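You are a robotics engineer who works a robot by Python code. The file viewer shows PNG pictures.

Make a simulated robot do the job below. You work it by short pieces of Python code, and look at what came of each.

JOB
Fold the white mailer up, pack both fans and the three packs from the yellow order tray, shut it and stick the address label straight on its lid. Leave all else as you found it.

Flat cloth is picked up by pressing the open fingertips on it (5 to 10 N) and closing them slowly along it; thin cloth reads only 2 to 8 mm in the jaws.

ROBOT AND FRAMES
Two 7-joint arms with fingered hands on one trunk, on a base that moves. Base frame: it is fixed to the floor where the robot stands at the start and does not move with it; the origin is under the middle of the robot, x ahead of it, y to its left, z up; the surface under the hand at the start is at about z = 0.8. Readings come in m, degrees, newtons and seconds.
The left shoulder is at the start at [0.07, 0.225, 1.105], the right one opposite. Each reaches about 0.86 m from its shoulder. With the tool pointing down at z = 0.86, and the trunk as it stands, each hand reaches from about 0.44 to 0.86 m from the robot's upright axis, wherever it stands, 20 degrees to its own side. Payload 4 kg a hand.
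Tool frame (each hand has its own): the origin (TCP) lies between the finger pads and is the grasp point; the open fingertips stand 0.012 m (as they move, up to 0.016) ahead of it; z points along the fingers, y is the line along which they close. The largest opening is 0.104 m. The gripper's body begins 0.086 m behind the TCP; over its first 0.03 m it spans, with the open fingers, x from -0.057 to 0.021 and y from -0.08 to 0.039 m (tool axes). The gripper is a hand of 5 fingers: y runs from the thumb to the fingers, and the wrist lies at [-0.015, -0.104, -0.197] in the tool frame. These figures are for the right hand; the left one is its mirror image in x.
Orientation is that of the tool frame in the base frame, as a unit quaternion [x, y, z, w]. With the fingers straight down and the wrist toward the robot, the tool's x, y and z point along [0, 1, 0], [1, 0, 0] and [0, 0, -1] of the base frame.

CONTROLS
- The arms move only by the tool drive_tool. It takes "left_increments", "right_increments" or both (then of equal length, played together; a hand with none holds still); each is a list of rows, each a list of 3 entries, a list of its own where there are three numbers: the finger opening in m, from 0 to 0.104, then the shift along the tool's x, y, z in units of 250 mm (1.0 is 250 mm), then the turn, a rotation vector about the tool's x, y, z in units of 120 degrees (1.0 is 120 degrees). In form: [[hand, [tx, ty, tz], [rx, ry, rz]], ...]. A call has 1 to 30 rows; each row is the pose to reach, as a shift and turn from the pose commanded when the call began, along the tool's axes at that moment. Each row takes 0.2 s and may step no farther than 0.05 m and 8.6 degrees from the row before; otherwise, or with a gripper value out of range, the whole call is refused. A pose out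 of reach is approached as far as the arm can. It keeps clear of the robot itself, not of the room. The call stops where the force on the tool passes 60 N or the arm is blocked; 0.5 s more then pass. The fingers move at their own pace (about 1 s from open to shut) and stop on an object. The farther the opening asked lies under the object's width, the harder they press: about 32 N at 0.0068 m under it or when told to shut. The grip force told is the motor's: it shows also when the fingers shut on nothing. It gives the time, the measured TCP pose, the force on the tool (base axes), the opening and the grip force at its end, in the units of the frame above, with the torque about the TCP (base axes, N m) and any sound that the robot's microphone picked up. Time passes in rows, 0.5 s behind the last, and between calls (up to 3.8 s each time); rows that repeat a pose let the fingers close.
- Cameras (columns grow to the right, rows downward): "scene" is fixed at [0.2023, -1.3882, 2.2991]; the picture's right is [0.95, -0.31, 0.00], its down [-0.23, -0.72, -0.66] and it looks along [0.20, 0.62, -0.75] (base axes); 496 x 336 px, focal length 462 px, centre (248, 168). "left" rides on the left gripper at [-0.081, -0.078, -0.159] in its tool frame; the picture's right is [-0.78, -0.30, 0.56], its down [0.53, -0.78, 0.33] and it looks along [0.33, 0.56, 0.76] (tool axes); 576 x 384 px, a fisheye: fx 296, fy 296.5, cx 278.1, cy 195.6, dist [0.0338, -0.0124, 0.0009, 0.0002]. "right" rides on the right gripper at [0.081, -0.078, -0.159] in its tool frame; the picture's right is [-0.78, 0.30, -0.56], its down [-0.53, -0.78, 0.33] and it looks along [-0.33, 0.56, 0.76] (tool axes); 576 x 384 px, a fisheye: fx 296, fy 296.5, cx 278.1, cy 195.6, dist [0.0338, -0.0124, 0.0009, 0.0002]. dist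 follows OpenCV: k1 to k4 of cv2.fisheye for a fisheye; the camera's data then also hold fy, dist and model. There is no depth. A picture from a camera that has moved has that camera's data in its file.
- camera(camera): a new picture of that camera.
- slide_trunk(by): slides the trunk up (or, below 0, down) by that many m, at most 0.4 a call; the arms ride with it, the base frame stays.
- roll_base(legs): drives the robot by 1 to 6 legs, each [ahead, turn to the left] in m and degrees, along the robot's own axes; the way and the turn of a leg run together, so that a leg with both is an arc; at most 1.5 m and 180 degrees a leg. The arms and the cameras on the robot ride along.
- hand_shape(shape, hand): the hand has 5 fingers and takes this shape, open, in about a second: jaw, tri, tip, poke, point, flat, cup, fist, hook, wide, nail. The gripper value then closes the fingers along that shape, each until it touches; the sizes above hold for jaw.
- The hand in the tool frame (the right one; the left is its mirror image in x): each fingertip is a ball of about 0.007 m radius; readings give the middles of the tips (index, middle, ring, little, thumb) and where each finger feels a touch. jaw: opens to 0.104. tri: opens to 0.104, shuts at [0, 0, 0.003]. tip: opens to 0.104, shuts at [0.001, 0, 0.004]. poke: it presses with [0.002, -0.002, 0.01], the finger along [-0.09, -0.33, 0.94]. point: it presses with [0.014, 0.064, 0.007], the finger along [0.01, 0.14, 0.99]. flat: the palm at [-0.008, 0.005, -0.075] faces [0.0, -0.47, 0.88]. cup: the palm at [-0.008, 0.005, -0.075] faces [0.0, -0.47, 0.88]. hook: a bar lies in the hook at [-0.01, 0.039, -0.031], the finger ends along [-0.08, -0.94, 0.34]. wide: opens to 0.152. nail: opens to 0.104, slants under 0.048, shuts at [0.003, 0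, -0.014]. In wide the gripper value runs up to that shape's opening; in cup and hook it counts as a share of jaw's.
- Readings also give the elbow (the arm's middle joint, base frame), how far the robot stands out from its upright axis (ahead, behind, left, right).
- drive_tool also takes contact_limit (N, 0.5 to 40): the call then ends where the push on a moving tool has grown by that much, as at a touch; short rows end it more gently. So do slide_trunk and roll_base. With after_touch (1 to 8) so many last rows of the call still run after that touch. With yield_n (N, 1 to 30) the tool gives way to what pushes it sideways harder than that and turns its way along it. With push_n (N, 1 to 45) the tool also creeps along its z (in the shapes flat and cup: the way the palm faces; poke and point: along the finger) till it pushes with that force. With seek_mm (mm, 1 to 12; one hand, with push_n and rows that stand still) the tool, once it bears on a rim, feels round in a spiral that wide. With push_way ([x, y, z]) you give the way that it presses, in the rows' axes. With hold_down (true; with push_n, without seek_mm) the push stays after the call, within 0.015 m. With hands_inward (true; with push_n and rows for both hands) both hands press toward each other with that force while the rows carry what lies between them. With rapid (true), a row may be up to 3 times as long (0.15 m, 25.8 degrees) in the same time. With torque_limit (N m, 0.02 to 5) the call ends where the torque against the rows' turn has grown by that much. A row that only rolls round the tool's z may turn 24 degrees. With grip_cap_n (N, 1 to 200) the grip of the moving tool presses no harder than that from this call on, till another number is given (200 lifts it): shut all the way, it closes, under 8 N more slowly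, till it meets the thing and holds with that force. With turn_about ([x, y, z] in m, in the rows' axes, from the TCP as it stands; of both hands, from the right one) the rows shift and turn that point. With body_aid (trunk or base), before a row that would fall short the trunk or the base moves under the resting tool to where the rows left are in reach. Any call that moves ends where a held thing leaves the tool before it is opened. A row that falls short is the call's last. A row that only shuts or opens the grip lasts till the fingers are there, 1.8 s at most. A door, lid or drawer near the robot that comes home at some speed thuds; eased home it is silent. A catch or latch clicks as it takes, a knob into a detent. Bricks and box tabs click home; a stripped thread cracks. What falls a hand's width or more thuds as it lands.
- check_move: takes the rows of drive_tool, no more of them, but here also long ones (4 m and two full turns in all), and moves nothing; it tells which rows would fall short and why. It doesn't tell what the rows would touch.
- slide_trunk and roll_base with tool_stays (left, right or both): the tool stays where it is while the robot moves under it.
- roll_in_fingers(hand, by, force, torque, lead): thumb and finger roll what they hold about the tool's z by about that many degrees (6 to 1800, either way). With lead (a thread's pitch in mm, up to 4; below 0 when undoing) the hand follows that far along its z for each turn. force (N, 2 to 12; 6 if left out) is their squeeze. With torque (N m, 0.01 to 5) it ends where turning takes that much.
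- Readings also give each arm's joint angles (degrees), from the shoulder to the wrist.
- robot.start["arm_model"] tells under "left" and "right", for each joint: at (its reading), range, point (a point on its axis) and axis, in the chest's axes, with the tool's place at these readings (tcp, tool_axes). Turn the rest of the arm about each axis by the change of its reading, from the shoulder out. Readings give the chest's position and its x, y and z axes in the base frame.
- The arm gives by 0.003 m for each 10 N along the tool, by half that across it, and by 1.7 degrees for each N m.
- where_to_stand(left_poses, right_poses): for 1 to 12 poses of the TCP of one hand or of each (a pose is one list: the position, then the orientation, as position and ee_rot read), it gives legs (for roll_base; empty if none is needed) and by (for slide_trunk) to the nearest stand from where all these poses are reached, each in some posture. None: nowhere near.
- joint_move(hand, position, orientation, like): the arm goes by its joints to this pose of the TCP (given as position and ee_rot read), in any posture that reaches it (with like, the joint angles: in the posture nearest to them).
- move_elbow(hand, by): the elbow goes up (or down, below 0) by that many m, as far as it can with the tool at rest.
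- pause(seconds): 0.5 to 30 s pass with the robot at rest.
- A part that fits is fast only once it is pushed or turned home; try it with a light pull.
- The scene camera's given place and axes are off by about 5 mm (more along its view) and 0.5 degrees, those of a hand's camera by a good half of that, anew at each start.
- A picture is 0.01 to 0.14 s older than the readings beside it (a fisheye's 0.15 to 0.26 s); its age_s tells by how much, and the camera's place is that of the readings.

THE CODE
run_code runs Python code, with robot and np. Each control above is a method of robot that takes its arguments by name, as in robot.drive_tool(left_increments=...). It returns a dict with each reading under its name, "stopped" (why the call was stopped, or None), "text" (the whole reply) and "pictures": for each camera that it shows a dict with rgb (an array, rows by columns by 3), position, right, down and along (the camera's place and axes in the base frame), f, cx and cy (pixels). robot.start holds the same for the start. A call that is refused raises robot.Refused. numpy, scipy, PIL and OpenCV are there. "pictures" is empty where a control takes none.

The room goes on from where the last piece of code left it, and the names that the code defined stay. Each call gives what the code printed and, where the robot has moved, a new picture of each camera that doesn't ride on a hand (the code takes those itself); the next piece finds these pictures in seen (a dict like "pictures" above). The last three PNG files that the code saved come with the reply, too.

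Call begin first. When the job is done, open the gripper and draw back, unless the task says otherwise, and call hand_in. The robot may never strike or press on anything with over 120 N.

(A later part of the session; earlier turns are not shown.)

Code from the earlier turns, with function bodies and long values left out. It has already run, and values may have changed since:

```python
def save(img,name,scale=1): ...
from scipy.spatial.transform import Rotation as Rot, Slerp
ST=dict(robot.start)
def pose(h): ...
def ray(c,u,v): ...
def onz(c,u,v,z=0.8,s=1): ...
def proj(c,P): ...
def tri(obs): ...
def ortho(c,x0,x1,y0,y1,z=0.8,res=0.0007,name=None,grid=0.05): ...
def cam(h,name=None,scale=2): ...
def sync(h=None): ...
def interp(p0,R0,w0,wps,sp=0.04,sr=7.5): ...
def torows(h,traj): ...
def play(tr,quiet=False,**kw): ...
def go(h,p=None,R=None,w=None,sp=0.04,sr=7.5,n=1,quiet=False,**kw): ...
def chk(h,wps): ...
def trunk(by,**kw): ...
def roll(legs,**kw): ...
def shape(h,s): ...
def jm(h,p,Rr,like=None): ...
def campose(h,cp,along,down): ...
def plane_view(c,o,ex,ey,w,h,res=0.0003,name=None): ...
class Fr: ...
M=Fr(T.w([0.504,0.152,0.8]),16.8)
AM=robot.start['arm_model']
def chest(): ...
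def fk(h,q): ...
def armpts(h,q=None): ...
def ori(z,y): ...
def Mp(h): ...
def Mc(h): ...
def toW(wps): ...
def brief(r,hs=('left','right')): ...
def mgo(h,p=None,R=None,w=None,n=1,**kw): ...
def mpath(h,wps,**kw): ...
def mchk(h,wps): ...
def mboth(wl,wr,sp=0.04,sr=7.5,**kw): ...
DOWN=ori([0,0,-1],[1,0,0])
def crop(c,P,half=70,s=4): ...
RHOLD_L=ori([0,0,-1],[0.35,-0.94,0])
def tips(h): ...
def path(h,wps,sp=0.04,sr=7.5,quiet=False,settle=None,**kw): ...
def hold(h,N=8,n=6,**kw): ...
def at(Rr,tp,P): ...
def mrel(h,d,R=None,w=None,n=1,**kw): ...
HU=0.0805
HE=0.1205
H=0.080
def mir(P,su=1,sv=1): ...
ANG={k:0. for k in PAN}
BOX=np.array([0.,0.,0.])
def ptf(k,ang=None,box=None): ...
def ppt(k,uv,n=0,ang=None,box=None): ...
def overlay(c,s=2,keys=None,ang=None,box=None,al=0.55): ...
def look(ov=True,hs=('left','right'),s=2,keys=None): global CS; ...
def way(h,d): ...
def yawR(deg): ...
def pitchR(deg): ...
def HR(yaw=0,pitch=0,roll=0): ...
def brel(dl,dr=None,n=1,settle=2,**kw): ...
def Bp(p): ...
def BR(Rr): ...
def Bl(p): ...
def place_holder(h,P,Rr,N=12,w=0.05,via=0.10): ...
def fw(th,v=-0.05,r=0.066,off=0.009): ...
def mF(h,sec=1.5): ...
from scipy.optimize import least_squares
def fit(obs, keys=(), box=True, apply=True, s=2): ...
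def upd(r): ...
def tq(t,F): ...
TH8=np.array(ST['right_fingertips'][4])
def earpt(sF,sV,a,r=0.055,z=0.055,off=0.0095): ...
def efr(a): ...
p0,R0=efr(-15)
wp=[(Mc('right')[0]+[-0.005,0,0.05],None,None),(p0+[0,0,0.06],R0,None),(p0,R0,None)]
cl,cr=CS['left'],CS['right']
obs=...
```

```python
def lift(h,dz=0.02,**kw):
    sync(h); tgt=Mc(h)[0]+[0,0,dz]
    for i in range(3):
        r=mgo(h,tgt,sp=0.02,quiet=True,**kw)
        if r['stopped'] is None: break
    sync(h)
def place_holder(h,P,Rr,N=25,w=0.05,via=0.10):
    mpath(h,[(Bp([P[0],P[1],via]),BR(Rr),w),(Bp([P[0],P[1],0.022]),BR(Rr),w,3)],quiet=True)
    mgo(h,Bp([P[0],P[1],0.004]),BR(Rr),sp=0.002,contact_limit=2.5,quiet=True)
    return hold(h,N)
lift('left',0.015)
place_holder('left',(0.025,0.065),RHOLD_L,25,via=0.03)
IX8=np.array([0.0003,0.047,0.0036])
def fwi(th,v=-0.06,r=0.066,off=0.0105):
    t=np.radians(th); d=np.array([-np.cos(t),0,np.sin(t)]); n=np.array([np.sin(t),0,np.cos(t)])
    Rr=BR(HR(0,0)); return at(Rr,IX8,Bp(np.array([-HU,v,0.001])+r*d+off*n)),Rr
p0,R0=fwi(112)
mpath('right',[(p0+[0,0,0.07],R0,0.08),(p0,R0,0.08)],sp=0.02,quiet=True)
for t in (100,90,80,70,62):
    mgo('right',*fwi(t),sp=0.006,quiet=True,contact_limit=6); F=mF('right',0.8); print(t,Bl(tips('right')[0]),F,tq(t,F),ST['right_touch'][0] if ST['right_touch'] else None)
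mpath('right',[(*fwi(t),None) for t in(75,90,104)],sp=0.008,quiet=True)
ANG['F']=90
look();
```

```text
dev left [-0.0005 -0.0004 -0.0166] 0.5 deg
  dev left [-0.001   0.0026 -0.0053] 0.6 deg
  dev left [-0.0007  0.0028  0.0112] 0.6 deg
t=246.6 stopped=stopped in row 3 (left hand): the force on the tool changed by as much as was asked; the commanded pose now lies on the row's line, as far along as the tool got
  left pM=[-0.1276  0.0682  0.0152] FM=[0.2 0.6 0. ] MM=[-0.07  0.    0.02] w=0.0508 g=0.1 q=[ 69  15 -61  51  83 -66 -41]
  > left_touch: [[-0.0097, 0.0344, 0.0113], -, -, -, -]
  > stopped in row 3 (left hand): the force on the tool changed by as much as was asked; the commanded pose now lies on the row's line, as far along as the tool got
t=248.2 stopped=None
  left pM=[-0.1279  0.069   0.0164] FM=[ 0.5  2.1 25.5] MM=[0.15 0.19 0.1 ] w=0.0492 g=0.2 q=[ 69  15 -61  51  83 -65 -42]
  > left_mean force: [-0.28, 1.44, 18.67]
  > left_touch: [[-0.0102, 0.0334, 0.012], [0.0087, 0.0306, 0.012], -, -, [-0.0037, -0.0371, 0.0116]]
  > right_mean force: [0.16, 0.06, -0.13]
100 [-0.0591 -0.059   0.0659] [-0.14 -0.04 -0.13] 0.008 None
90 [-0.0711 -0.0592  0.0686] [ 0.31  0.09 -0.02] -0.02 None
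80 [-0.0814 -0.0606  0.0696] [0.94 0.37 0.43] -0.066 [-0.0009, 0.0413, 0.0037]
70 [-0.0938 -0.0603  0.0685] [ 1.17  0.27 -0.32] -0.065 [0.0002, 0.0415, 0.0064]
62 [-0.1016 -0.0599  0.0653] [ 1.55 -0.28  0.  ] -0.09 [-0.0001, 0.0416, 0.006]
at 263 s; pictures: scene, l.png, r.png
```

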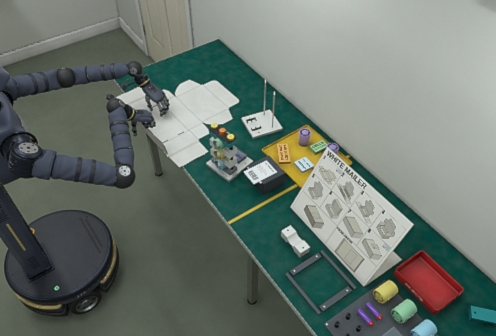

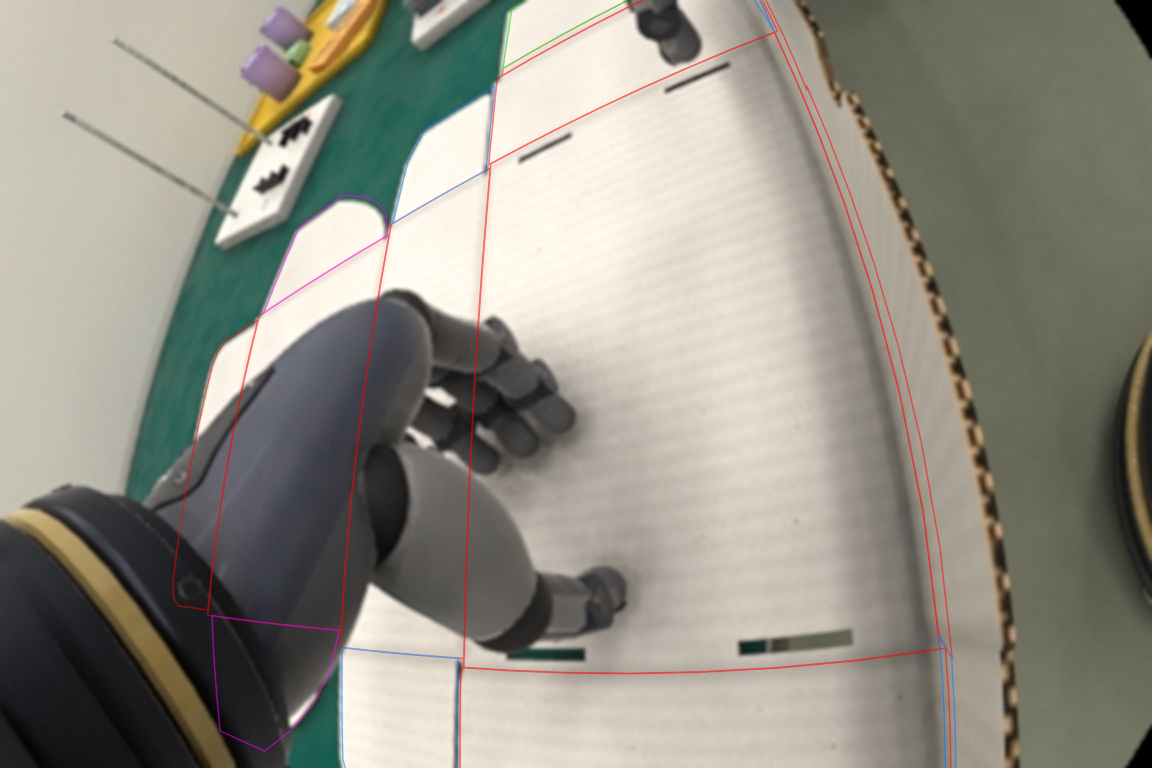

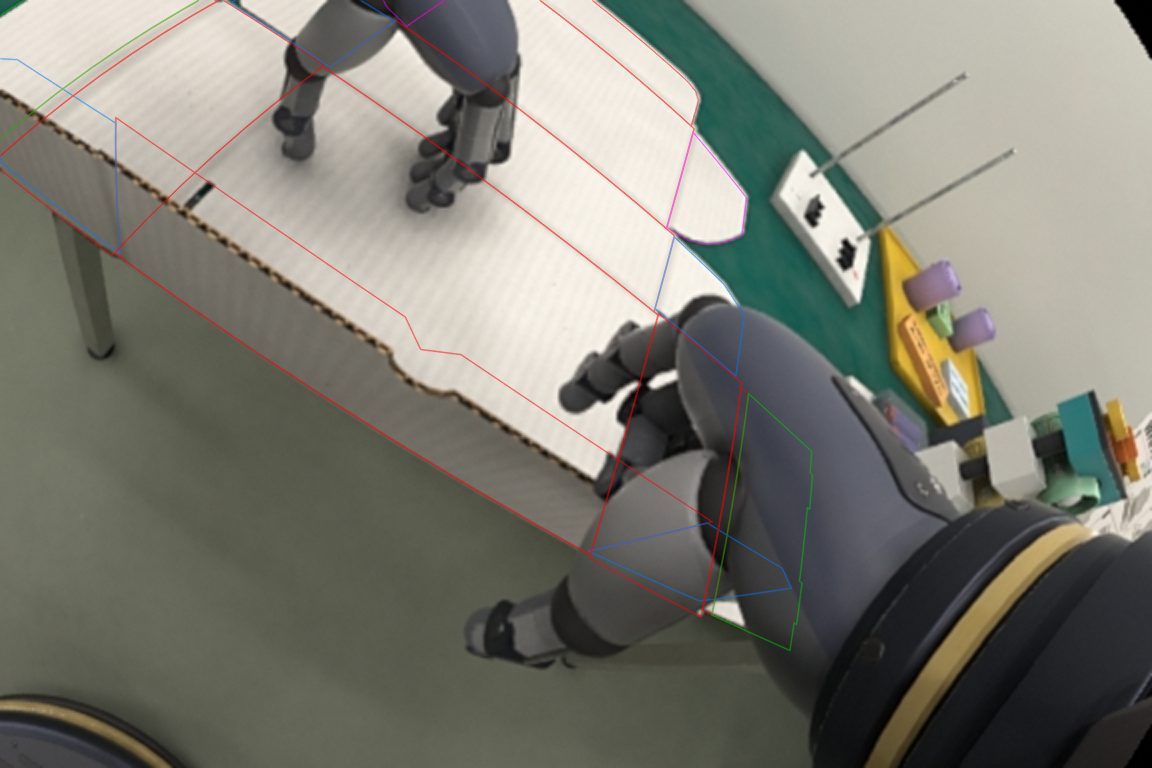

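```python
ANG['F']=84
mrel('right',[0,0,0.07],quiet=True); lift('left',0.13)
shape('left','flat'); shape('right','jaw'); r=upd(robot.pause(seconds=1)); print(r['left_fingertips'],r['left_width']); sync()
FL=np.array(r['left_fingertips'])
def W7(p,Rr): return [*map(float,M.w(p)),*map(float,(M.R*Rr).as_quat())]
for yaw in(-80,-70,-60):
    Rr=HR(yaw,20)
    lp=[W7(at(Rr,FL[1],[0.09,v,0.014]),Rr) for v in(0.22,0.13)]
    rp=[W7([-0.26,-0.04,0.04],HR(0,0)),W7([-0.275,-0.04,0.02],HR(0,-15))]
    print(yaw,robot.where_to_stand(left_poses=lp,right_poses=rp)['text'])
```

```text
dev left [ 0.0005  0.002  -0.0174] 0.8 deg
left flat [[-0.0107, 0.0927, -0.0191], [0.0098, 0.0998, -0.0129], [0.0321, 0.0931, -0.0187], [0.0531, 0.0703, -0.031], [-0.046, 0.0538, -0.0465]] 0.0959
right jaw [[0.0056, 0.0578, 0.003], [-0.0116, 0.0524, 0.0041], [-0.0291, 0.0521, 0.0025], [-0.0444, 0.0469, -0.0142], [0.0003, -0.0597, 0.0019]] 0.0919
[[-0.0128, 0.0961, -0.0252], [0.0123, 0.106, -0.019], [0.0329, 0.0973, -0.0238], [0.0548, 0.0768, -0.0378], [-0.0397, 0.0576, -0.0472]] 0.0959
-80 legs: [[0.0, 26.6], [0.3354, 0.0], [0.0, -26.6]]
by: -0.3
-70 legs: [[0.0, 18.4], [0.2372, 0.0], [0.0, -33.4]]
by: -0.2
-60 legs: [[0.0, 18.4], [0.2372, 0.0], [0.0, -33.4]]
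by: 0.0
at 269 s; pictures: scene
```

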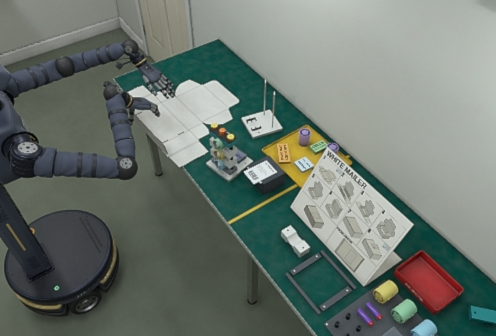

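```python
FL=np.array(ST['left_fingertips'])
def ik(h,p,Rr,q0=None,dbase=(0,0,0),dyaw=0):
    cp,cR=chest(); cpM=M.l(cp)+dbase; cRM=yawR(dyaw)*M.R.inv()*cR
    pc=cRM.inv().apply(np.array(p)-cpM); Rc=(cRM.inv()*Rr).as_matrix()
    rg=np.array(AM[h]['range']); q0=np.array(ST[h+'_joint angles'] if q0 is None else q0,float); q0=np.clip(q0,rg[:,0]+1.1,rg[:,1]-1.1)
    def f(q):
        a,b,_,_=fk(h,q); return np.r_[(a-pc)*1000,np.degrees(Rot.from_matrix(b.T@Rc).as_rotvec())*3,(q-q0)*0.01]
    r=least_squares(f,q0,bounds=(rg[:,0]+1,rg[:,1]-1),max_nfev=60)
    a,b,pts,_=fk(h,r.x); P=cpM+cRM.apply(pts[[3,5]])
    return r.x,np.linalg.norm(r.fun[:3]),np.linalg.norm(r.fun[3:6])/3,P
def ikp(h,p,Rr,**kw):
    q,e,a,P=ik(h,p,Rr,**kw); print('  ',h,q.round(0),'err %.0fmm %.0fdeg'%(e,a),'elbow',P[0].round(2),'wrist',P[1].round(2)); return q
print(M.l(ST['chest position']))
for db in[(0.18,0,-0.05),(0.22,0,-0.05)]:
    print(db)
    for yaw in(-75,-65,-55):
        Rr=HR(yaw,18); ikp('left',at(Rr,FL[1],[0.085,0.135,0.014]),Rr,dbase=db)
    for yaw in(-90,):
        Rr=HR(yaw,18); ikp('left',at(Rr,FL[4],[-0.14,0.09,0.10]),Rr,dbase=db)
    ikp('right',[-0.26,-0.04,0.04],HR(0,0),dbase=db); ikp('right',[-0.275,-0.04,0.02],HR(0,-15),dbase=db); ikp('right',[-0.275,-0.04,0.02],HR(0,-15,20),dbase=db)
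```

```text
[-0.8046  0.0036  0.3056]
(0.18, 0, -0.05)
   left [ 62.  27. -41.  40. 101. -78. -80.] err 0mm 0deg elbow [-0.29  0.37  0.13] wrist [0.02 0.38 0.12]
   left [ 53.  34. -41.  61.  99. -65. -63.] err 0mm 0deg elbow [-0.33  0.41  0.1 ] wrist [-0.02  0.37  0.12]
   left [ 49.  40. -44.  75.  92. -53. -46.] err 0mm 0deg elbow [-0.36  0.43  0.09] wrist [-0.06  0.35  0.12]
   left [ 52.  40. -43.  90. 106. -76. -56.] err 0mm 0deg elbow [-0.35  0.43  0.11] wrist [-0.09  0.29  0.19]
   right [  75.   25.  -82.  141.   46. -114.  104.] err 0mm 0deg elbow [-0.25 -0.34  0.18] wrist [-0.36 -0.06  0.24]
   right [  66.   26.  -72.  135.   56. -114.   96.] err 0mm 0deg elbow [-0.27 -0.34  0.14] wrist [-0.32 -0.06  0.24]
   right [  47.   36.  -56.  142.   48. -102.   93.] err 0mm 0deg elbow [-0.34 -0.4   0.08] wrist [-0.33 -0.12  0.22]
(0.22, 0, -0.05)
   left [ 54.  34. -40.  59. 102. -75. -72.] err 0mm 0deg elbow [-0.29  0.41  0.1 ] wrist [0.02 0.38 0.12]
   left [ 47.  41. -40.  74.  99. -62. -57.] err 0mm 0deg elbow [-0.32  0.44  0.09] wrist [-0.02  0.37  0.12]
   left [ 44.  46. -44.  87.  92. -50. -40.] err 0mm 0deg elbow [-0.35  0.46  0.1 ] wrist [-0.06  0.35  0.12]
   left [ 48.  45. -43. 100. 107. -73. -52.] err 0mm 0deg elbow [-0.33  0.46  0.11] wrist [-0.09  0.29  0.19]
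   right [  85.   19.  -90.  143.   56. -114.  118.] err 8mm 3deg elbow [-0.19 -0.3   0.23] wrist [-0.35 -0.04  0.24]
   right [  70.   25.  -78.  142.   59. -114.  107.] err 0mm 0deg elbow [-0.22 -0.33  0.16] wrist [-0.32 -0.06  0.24]
   right [  53.   34.  -61.  143.   54. -104.   99.] err 14mm 5deg elbow [-0.28 -0.39  0.09] wrist [-0.3  -0.11  0.23]
at 269 s; pictures: none, as the robot has not moved
```

```python
RI=HR(-68,18)
mpath('left',[([-0.15,0.22,0.15],RI,None)],quiet=True)
mgo('right',[-0.33,-0.10,0.15],DOWN,w=0.04,quiet=True)
roll([[0.16,0]]); trunk(-0.04)
Pp=Bp([-0.087,-0.05,0.058]); Rp=BR(HR(0,5))
if mchk('right',[(Pp+[0,0,0.05],Rp,0.04),(Pp,Rp,0.04),(Pp+[-0.025,0,0],Rp,0.04),(Pp+[-0.04,0,-0.02],HR(0,-8),0.04)]):
    mpath('right',[(Pp+[0,0,0.05],Rp,0.04),(Pp,Rp,0.04,4)],quiet=True)
    look();
```

```text
t=274.5 stopped=None
  left pM=[0.0044 0.2232 0.1531] FM=[0.2 0.2 0.1] MM=[-0.    0.05  0.01] w=0.0959 g=0.0 q=[ 67  38 -42  66 102 -76 -53]
  right pM=[-0.1786 -0.0985  0.1506] FM=[-0.3 -0.6 -0.4] MM=[0.02 0.   0.  ] w=0.0406 g=0.0 q=[  74   38  -63  129   52 -106   76]
[-0.1862, 0.1134, 18.0]
t=275.6 stopped=None
  left pM=[0.0063 0.2231 0.1126] FM=[ 0.4 -0.3  0. ] MM=[-0.02  0.02  0.01] w=0.0959 g=0.2 q=[ 67  38 -42  66 102 -76 -53]
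  right pM=[-0.1779 -0.0972  0.111 ] FM=[0.4 0.1 0.1] MM=[-0.04 -0.03  0.  ] w=0.0406 g=0.0 q=[  74   38  -63  129   51 -106   76]
right every row is in reach
at 277 s; pictures: scene, l.png, r.png
```

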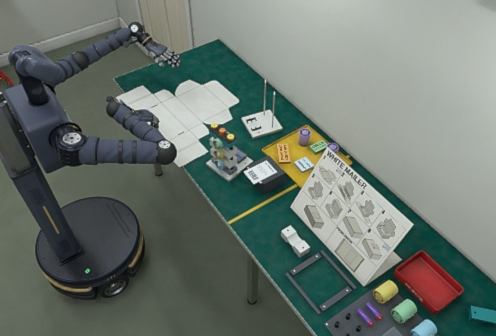

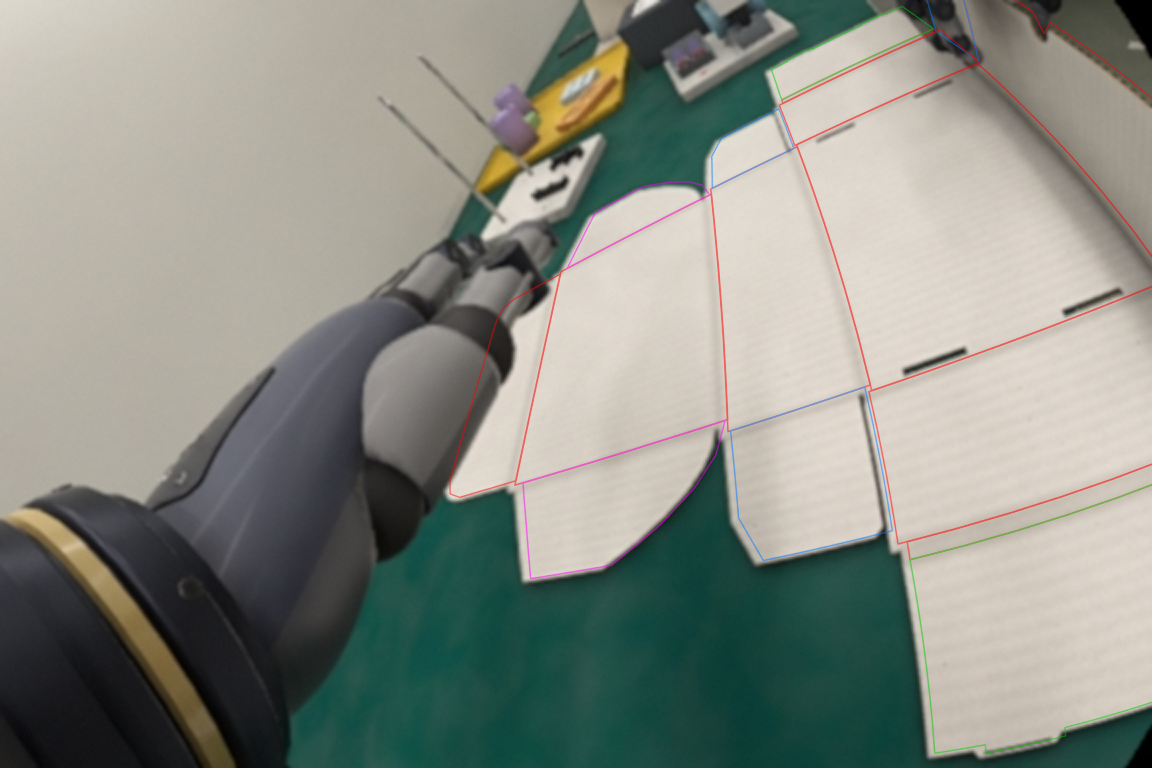

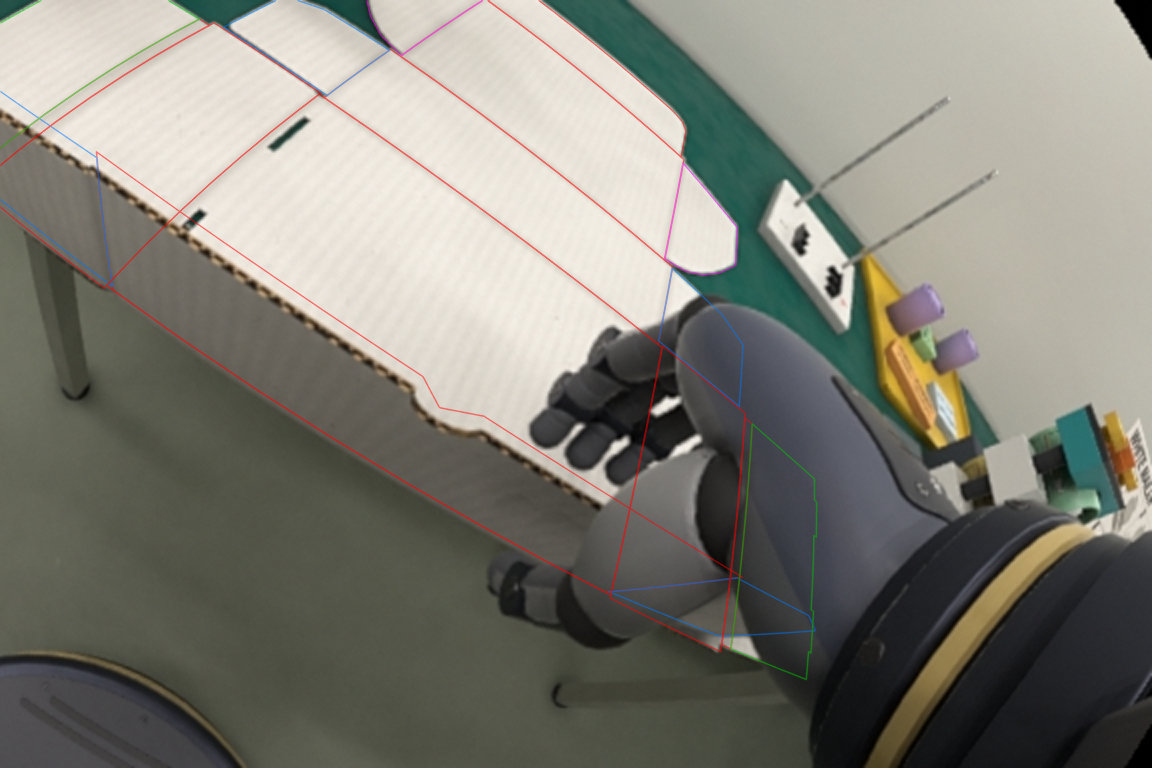

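```python
mgo('right',w=0.0,n=5,grip_cap_n=10)
loc=Bl(Mc('right')[0]); BOX[:]=[-0.174,0.0,0]
mgo('right',Bp(loc),BR(HR(0,5)),sp=0.004,contact_limit=6)
look();
```

```text
t=280.8 stopped=None
  right pM=[-0.232  -0.0566  0.0576] FM=[ 0.5  0.7 -0.2] MM=[-0.01  0.01  0.09] w=0.0001 g=9.5 q=[  81   34  -86  139   42 -102   95]
  > left_mean force: [0.06, -0.11, -0.05]
  > right_mean force: [0.07, 0.37, 0.1]
  > right_touch: [[0.0062, -0.001, 0.0046], [-0.0113, -0.0008, 0.0042], [-0.0267, -0.0004, -0.0003], [-0.0412, -0.0011, -0.0121], [-0.0005, -0.0043, 0.0018]]
t=282.9 stopped=None
  right pM=[-0.2591 -0.0484  0.059 ] FM=[ 0.5  0.8 -0.1] MM=[-0.03  0.02  0.04] w=0.0001 g=10.4 q=[  89   29  -94  142   47 -104  109]
  > right_touch: [[0.0067, -0.0005, 0.0044], [-0.0112, -0.0013, 0.0036], [-0.0271, -0.0009, 0.0002], [-0.0424, -0.0016, -0.0121], [0.0001, -0.0026, 0.0014]]
at 283 s; pictures: scene, l.png, r.png
```

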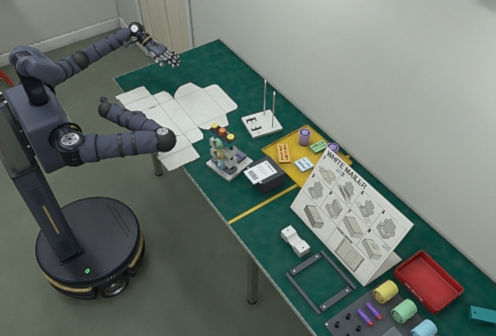

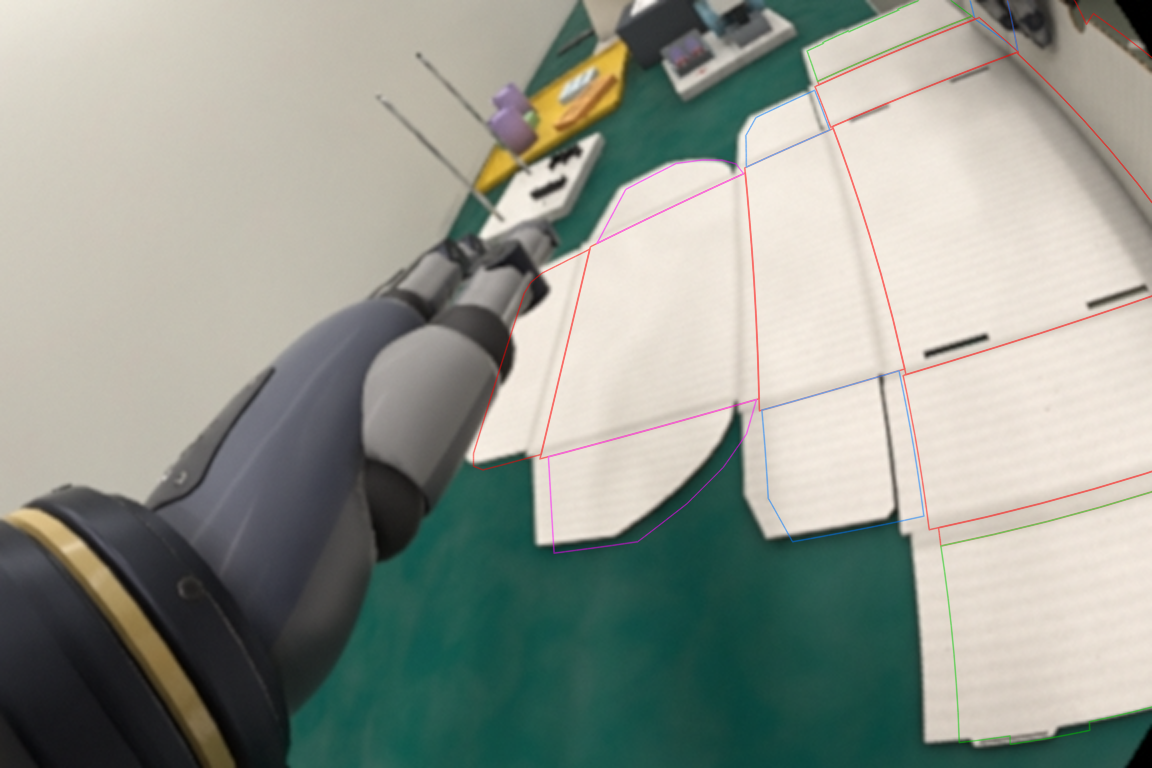

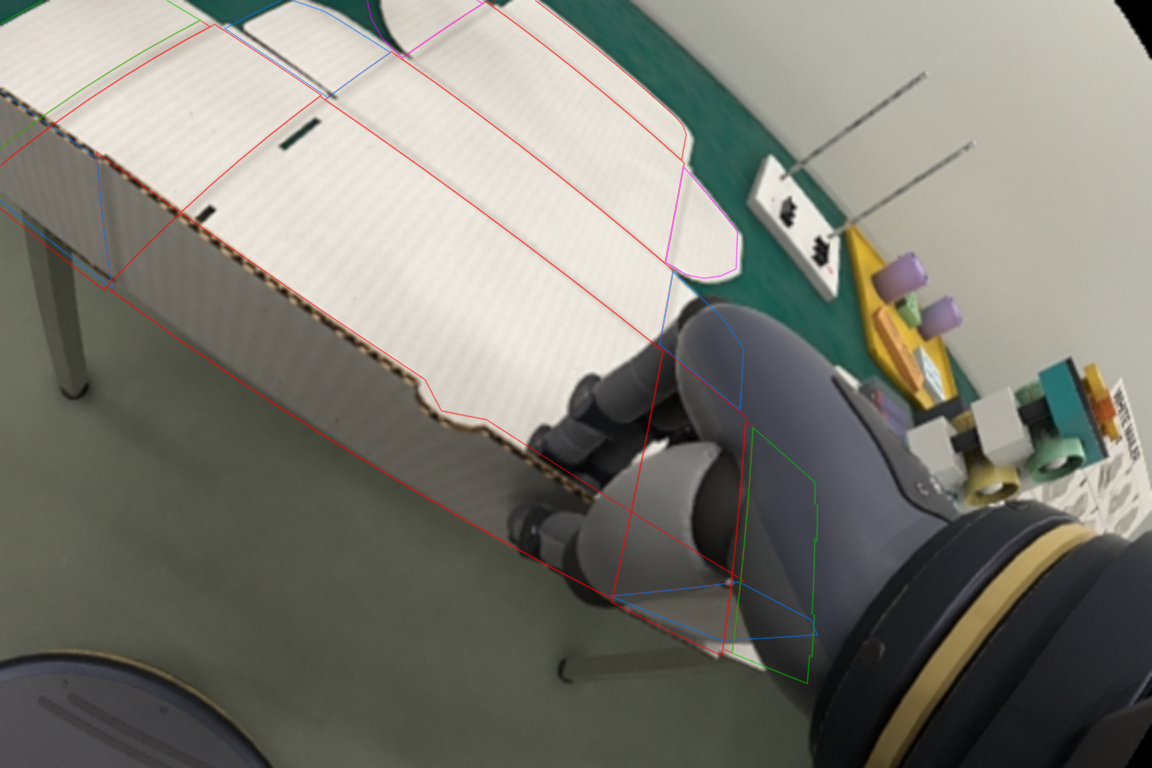

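```python
BOX[:]=[-0.170,-0.002,-0.9]
P0=at(RI,FL[1],[0.095,0.215,0.022])
if mchk('left',[(P0+[0,0,0.04],RI,None),(P0,RI,None),(P0+[0.02,-0.08,-0.008],RI,None)]):
    mpath('left',[(P0+[0,0,0.04],RI,None),(P0,RI,None,4)],quiet=True)
    mgo('left',P0+[0,0,-0.016],RI,sp=0.002,contact_limit=2); print(tips('left'))
    mrel('left',[0,0,0.003],quiet=True)
pin0,Rpin0=Mc('right')
def seesaw(a):
    piv=np.array([-0.188,0,0]); Ry=pitchR(a)
    return piv+Ry.apply(pin0-piv),pitchR(-a*0.5)*Rpin0
def seesaw(a):
    piv=np.array([-0.188,0,0]); Ry=Rot.from_euler('y',-a,degrees=True)
    return piv+Ry.apply(pin0-piv),Rot.from_euler('y',-a*0.6,degrees=True)*Rpin0
print(seesaw(15)[0],seesaw(15)[1].as_matrix())
mchk('right',[(*seesaw(a),None) for a in(5,10,15,18)])
```

```text
left every row is in reach
t=287.0 stopped=None
  left pM=[ 0.0464  0.2968 -0.0457] FM=[0.  0.1 0.6] MM=[ 0.04 -0.01 -0.04] w=0.0959 g=0.0 q=[ 71  22 -37  11  98 -80 -95]
  > right_touch: [[0.0062, -0.0008, 0.0038], [-0.0104, -0.0015, 0.0037], [-0.027, -0.0025, 0.0004], [-0.0431, -0.0025, -0.0116], [0.0001, -0.0041, 0.0036]]
[[0.0657 0.2147 0.0082]
 [0.0912 0.2132 0.0055]
 [0.1087 0.2303 0.0073]
 [0.1203 0.2604 0.0117]
 [0.024  0.246  0.0161]]
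[-0.2735 -0.05    0.0371] [[ 0.      0.9703  0.2419]
 [ 1.     -0.      0.    ]
 [ 0.      0.2419 -0.9703]]
right right hand would fall short: row 2, 3, 4 (row 2: joint 4 at its end (1 is at the shoulder); short by 0.008 m and 3.0 degrees; the last pose is in reach with the trunk moved by 0.05 m; with body_aid the robot looks for a place from which the rows are in reach)
at 288 s; pictures: scene
```

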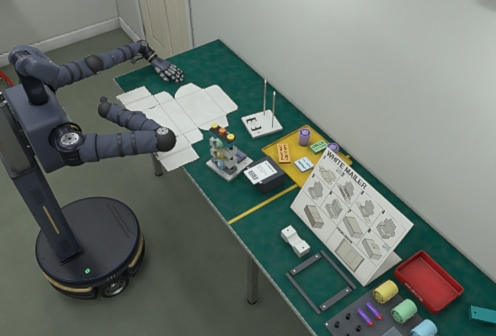

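```python
def seesaw(a):
    piv=np.array([-0.188,0,0]); Ry=Rot.from_euler('y',-a,degrees=True)
    return piv+Ry.apply(pin0-piv),Rot.from_euler('y',a*0.2,degrees=True)*Rpin0
if mchk('right',[(*seesaw(a),None) for a in(5,10,15)]):
    mpath('right',[(*seesaw(a),None) for a in(5,10,15)],sp=0.003,contact_limit=8)
    look(ov=False);
```

```text
right every row is in reach
t=290.1 stopped=None
  right pM=[-0.2738 -0.0491  0.0381] FM=[ 0.8 -0.1  1.8] MM=[-0.03 -0.06  0.03] w=0.0001 g=10.0 q=[  86   29  -95  142   45 -104  110]
  > right_touch: [[0.0061, 0.0001, 0.0046], [-0.0101, 0.0002, 0.0048], [-0.0269, -0.0019, 0.0008], -, [0.0003, -0.0041, -0.0001]]
at 290 s; pictures: scene, l.png, r.png
```

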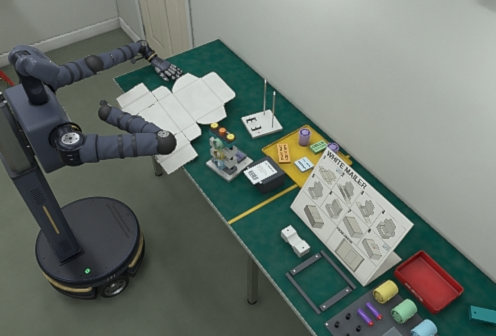

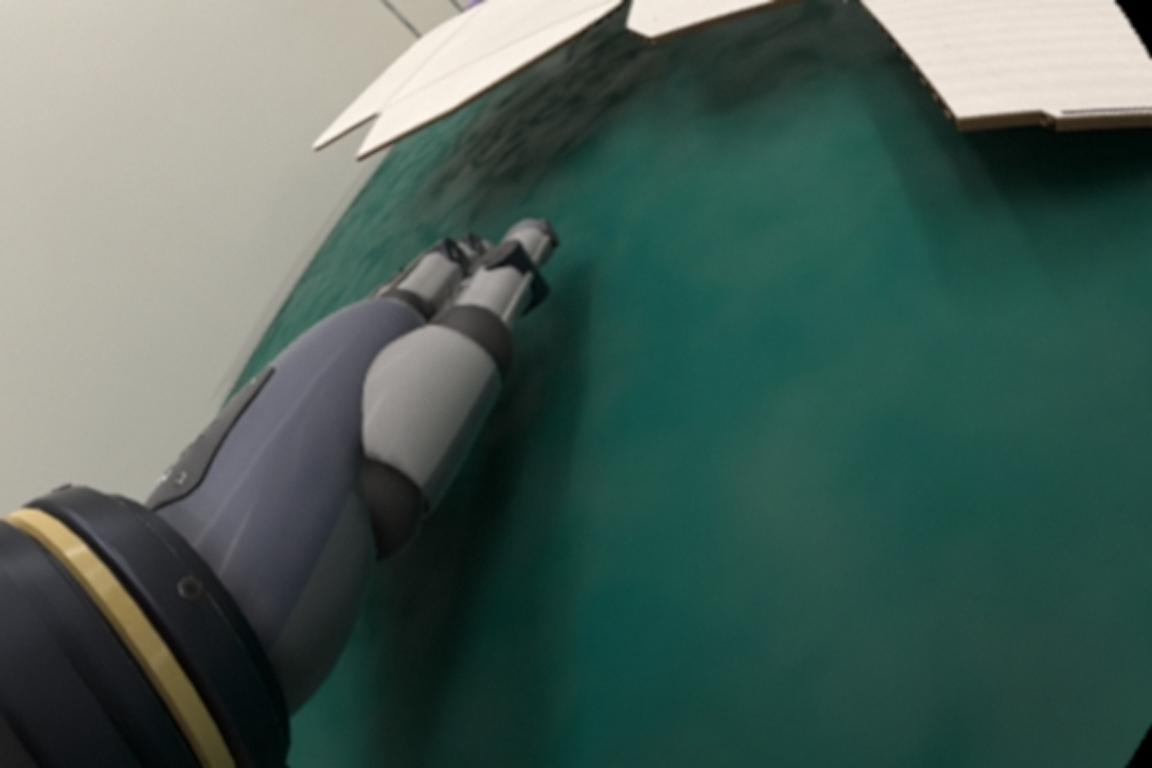

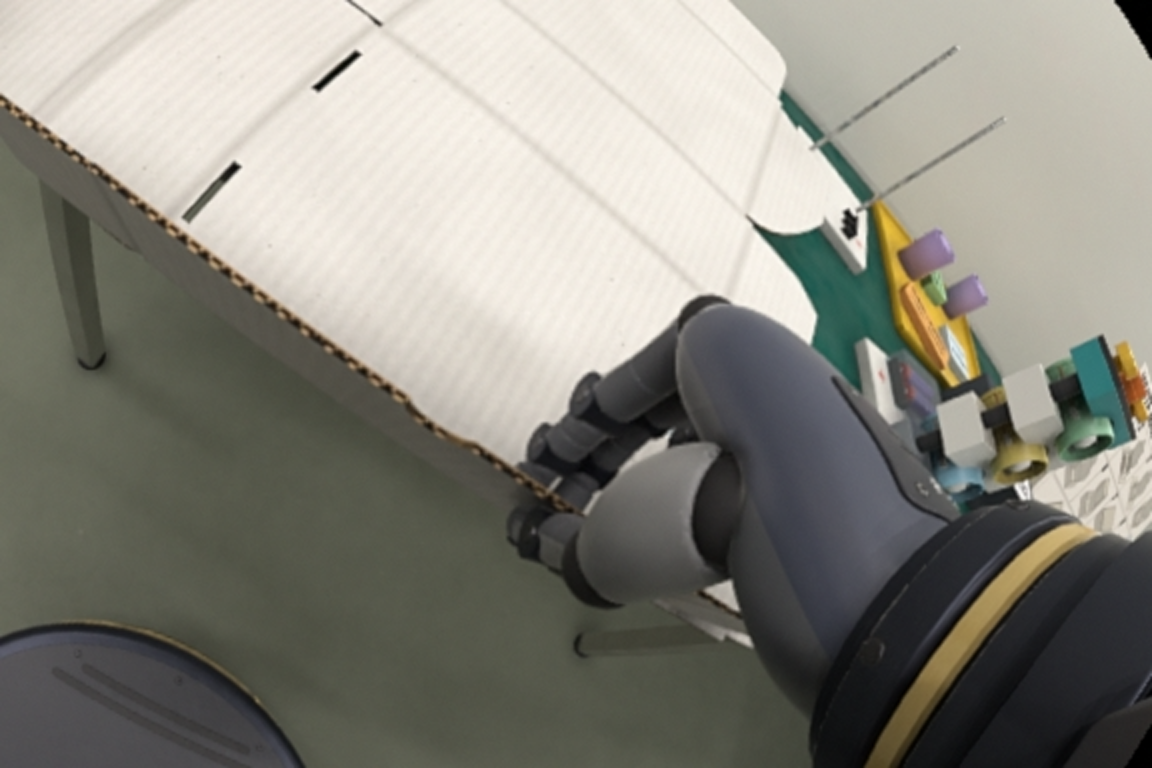

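```python
r=mrel('left',[0.0,-0.11,0],sp=0.005,contact_limit=2)
print(tips('left'))
if r['stopped'] is None:
    mpath('right',[(*seesaw(a),None) for a in(10,5,0)],sp=0.003,contact_limit=8)
    mrel('right',[0,0,0.002],quiet=True)
    look(ov=False);
```

```text
t=294.9 stopped=None
  left pM=[ 0.0477  0.1874 -0.0419] FM=[-0.6 -0.3  0.6] MM=[-0.01  0.    0.  ] w=0.0959 g=0.1 q=[ 60  23 -42  42  98 -68 -73]
  > right_touch: [[0.0054, -0.0002, 0.0047], [-0.0102, -0.0006, 0.0059], [-0.0272, -0.0021, 0.0008], -, [0.0001, -0.0039, 0.0021]]
[[0.0671 0.1051 0.0118]
 [0.0924 0.1036 0.009 ]
 [0.1101 0.1207 0.0108]
 [0.1217 0.1507 0.0152]
 [0.0255 0.1366 0.0198]]
t=297.1 stopped=None
  right pM=[-0.2613 -0.0509  0.0572] FM=[ 0.2  0.4 -0.7] MM=[0.04 0.02 0.06] w=0.0000 g=9.8 q=[  92   29  -97  142   48 -102  112]
  > right_touch: [[0.0062, 0.0004, 0.0043], [-0.0109, -0.0012, 0.0046], [-0.026, -0.0023, 0.0004], [-0.041, -0.004, -0.0125], [0.0001, -0.0022, 0.0013]]
at 298 s; pictures: scene, l.png, r.png
```

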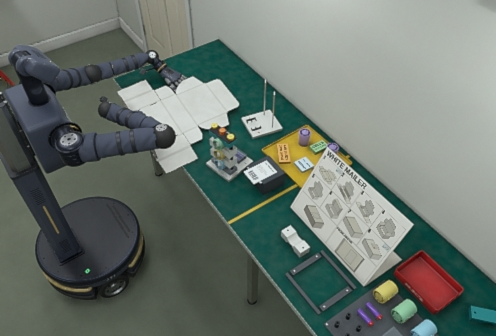

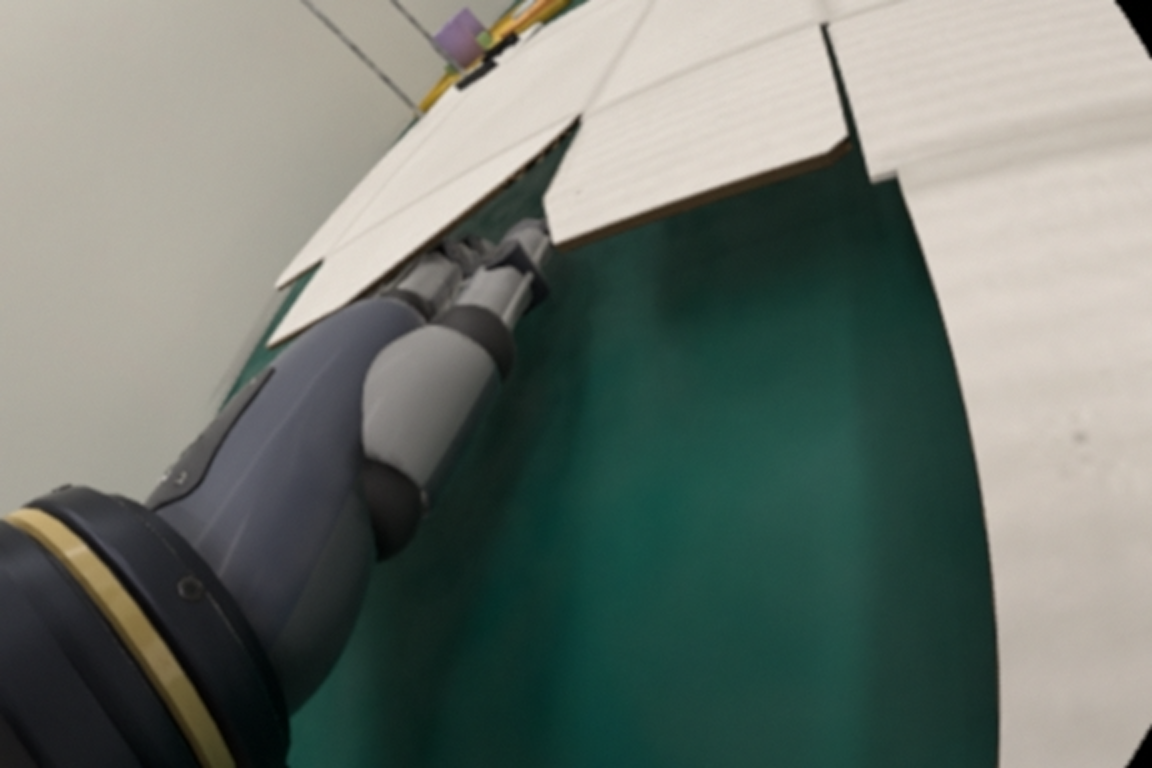

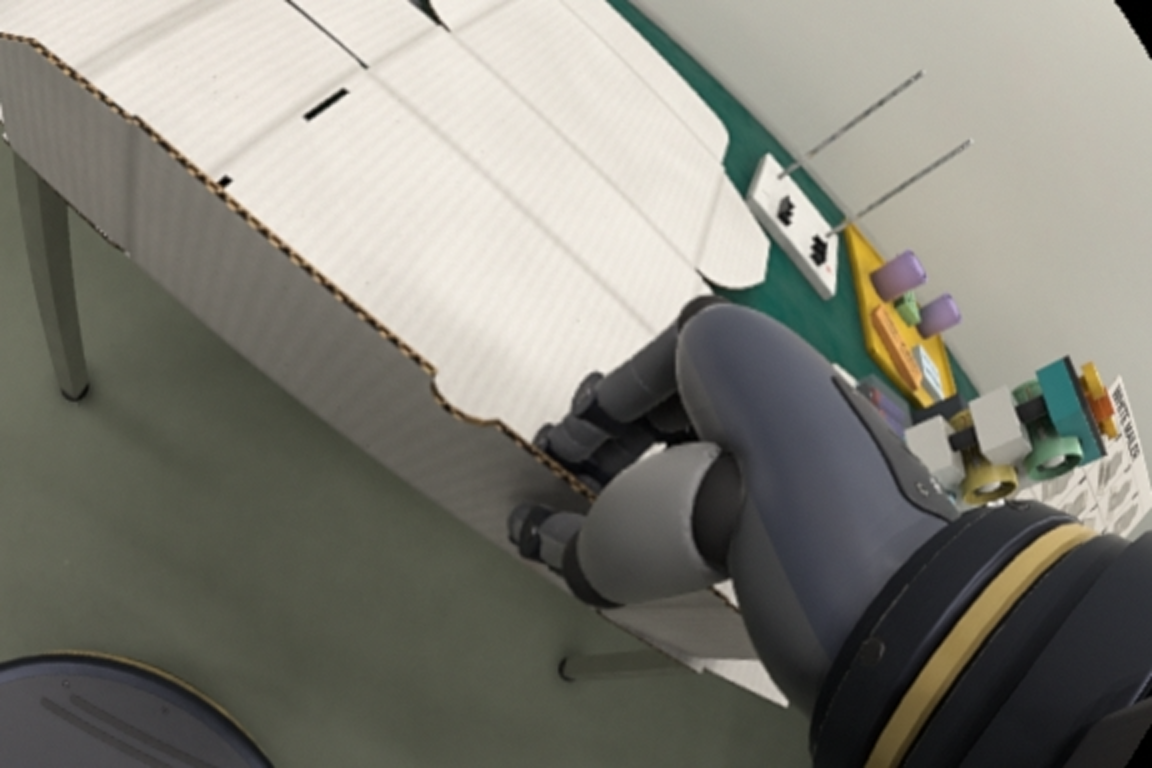

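```python
if mchk('left',[(Mc('left')[0]+[0,0.05,0.002],None,None)]) and mchk('right',[(Mc('right')[0]+[0.005,0.05,0],None,None)]):
    brel(np.array([0.005,0.05,0.002]),np.array([0.005,0.05,0]),sp=0.005,contact_limit=6)
    roll([[0.08,0]],contact_limit=6)
    BOX[:]=[-0.085,0.05,-2]
    look();
else: print('no')
```

```text
left every row is in reach
right every row is in reach
t=301.3 stopped=None
  left pM=[ 0.051   0.2365 -0.0394] FM=[-0.4 -0.1 -1. ] MM=[0.03 0.02 0.01] w=0.0001 g=0.2 q=[ 64  24 -43  31 102 -72 -82]
  right pM=[-0.2564  0.0007  0.0584] FM=[ 0.2 -0.5 -1.1] MM=[ 0.03 -0.04  0.01] w=0.0000 g=10.0 q=[  95   18  -99  135   51 -101  116]
  > left_mean force: [0.1, 0.16, -1.0]
  > left_touch: [-, [0.0101, 0.0667, -0.0664], -, -, -]
  > right_mean force: [0.14, -0.08, -0.43]
  > right_touch: [[0.0064, 0.002, 0.0044], [-0.0107, -0.0005, 0.0036], [-0.0266, -0.0028, -0.0001], -, [-0.0007, -0.0024, 0.003]]
t=304.1 stopped=None
  left pM=[ 0.1307  0.2377 -0.0395] FM=[ 0.3  0.1 -1.1] MM=[0.05 0.08 0.  ] w=0.0001 g=0.0 q=[ 64  24 -43  31 102 -72 -82]
  right pM=[-0.1769  0.0006  0.0595] FM=[-0.3 -0.   0.8] MM=[-0.08 -0.02 -0.04] w=0.0000 g=10.3 q=[  95   18  -99  135   51 -101  116]
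  > left_touch: [-, [0.0059, 0.1102, -0.0261], -, -, -]
  > right_touch: [[0.0071, 0.0026, 0.0038], [-0.0095, -0.0014, 0.0035], -, -, [-0.0007, -0.0018, 0.0025]]
[-0.1092, 0.1392, 17.9]
at 304 s; pictures: scene, l.png, r.png
```

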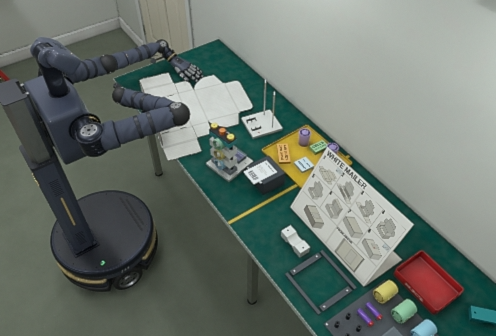

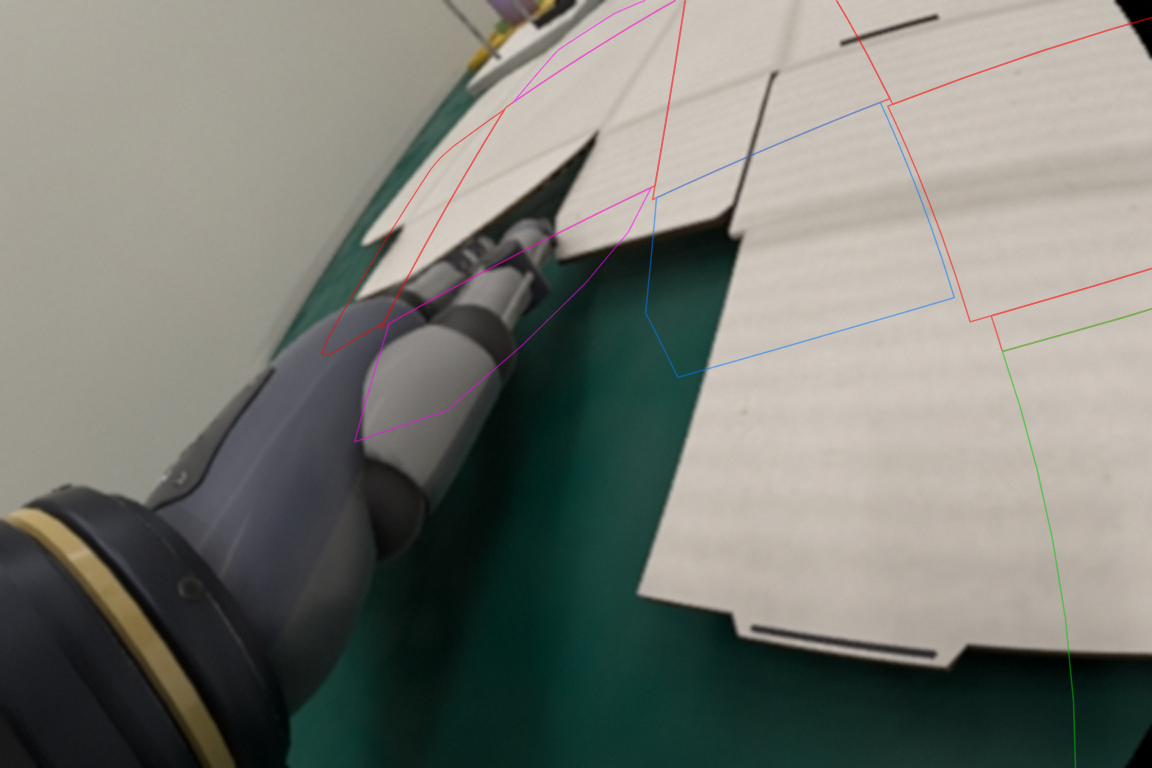

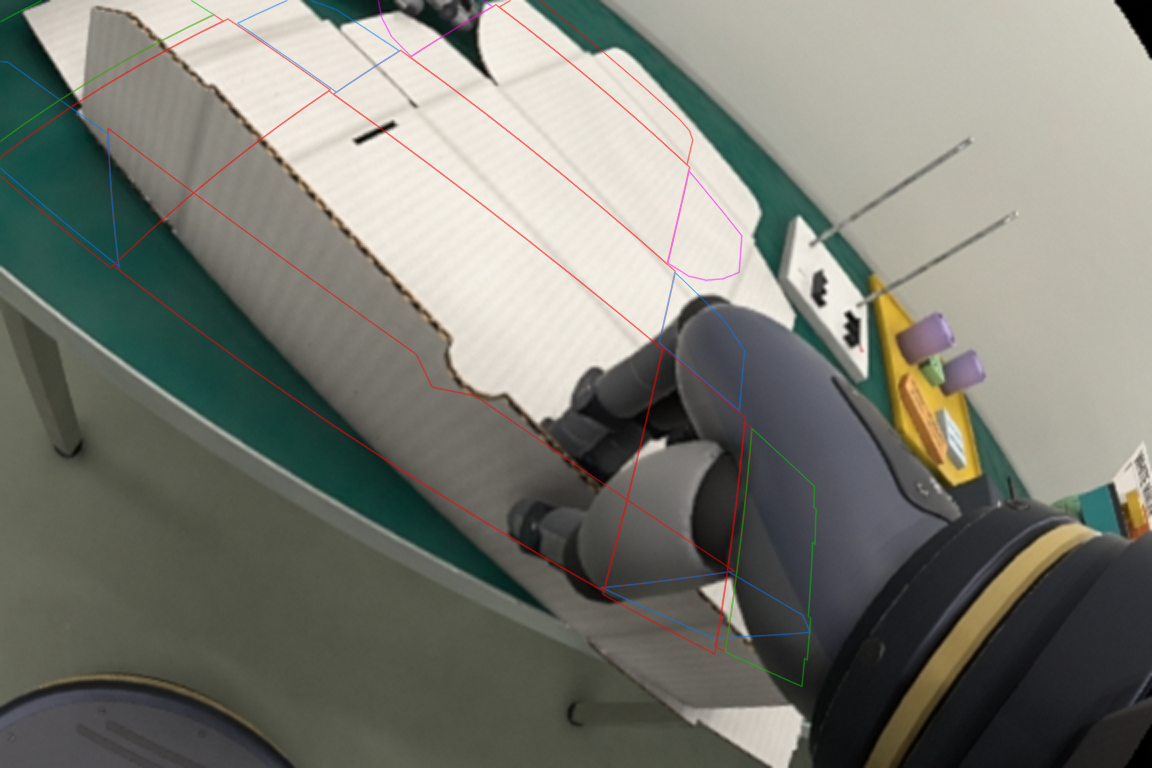

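```python
cl,cr=CS['left'],CS['right']
BOX[:]=[-0.08,0.02,-14]
obs=[(cr,'base',(HU+0.002,0.122),(415,104)),(cr,'base',(0.026,0.1175),(356,141)),(cr,'base',(0.058,0.1175),(395,124)),(cr,'B',(0.160,0.113),(497,85)),
(cr,'base',(-HU,0.122),(174,230)),(cr,'F',(-HU-H,0.01),(449,337)),(cr,'F',(-HU-H,-0.01),(509,397)),(cr,'eFR',(-0.0835,-0.1975),(692,722)),
(cl,'base',(0.058,0.1175),(843,44)),(cl,'base',(0.026,0.1175),(937,17)),(cl,'base',(HU+0.002,0.122),(774,74)),(cl,'B',(0.160,0.113),(597,133)),(cl,'iL',(0.0755,0.289),(638,594))]
fit(obs,['F','B'])
print(Bl(tips('left')))
save(overlay(cr),'r.png'); save(overlay(cl),'l.png')
print(ppt('fR',[(0.286,-0.1845),(0.228,-0.1845)]))
```

```text
box [ -0.0805   0.028  -14.6518] {'F': np.float64(85.6), 'B': np.float64(4.0)} res [  2.   9.   1.   5.   0.   5.   2.   5.   9.  -4.  -6.  -6. -17. -16.  10. -18.   0.  10.  -4.  10.   3.   7.  10.  -9.  14. -12.]
[[0.1927 0.1809 0.0143]
 [0.2178 0.1859 0.0118]
 [0.2285 0.2075 0.0131]
 [0.2321 0.2395 0.0176]
 [0.143  0.2003 0.0225]]
[[ 0.1491 -0.2227  0.0162]
 [ 0.0931 -0.2081  0.0122]]
at 304 s; pictures: r.png, l.png
```

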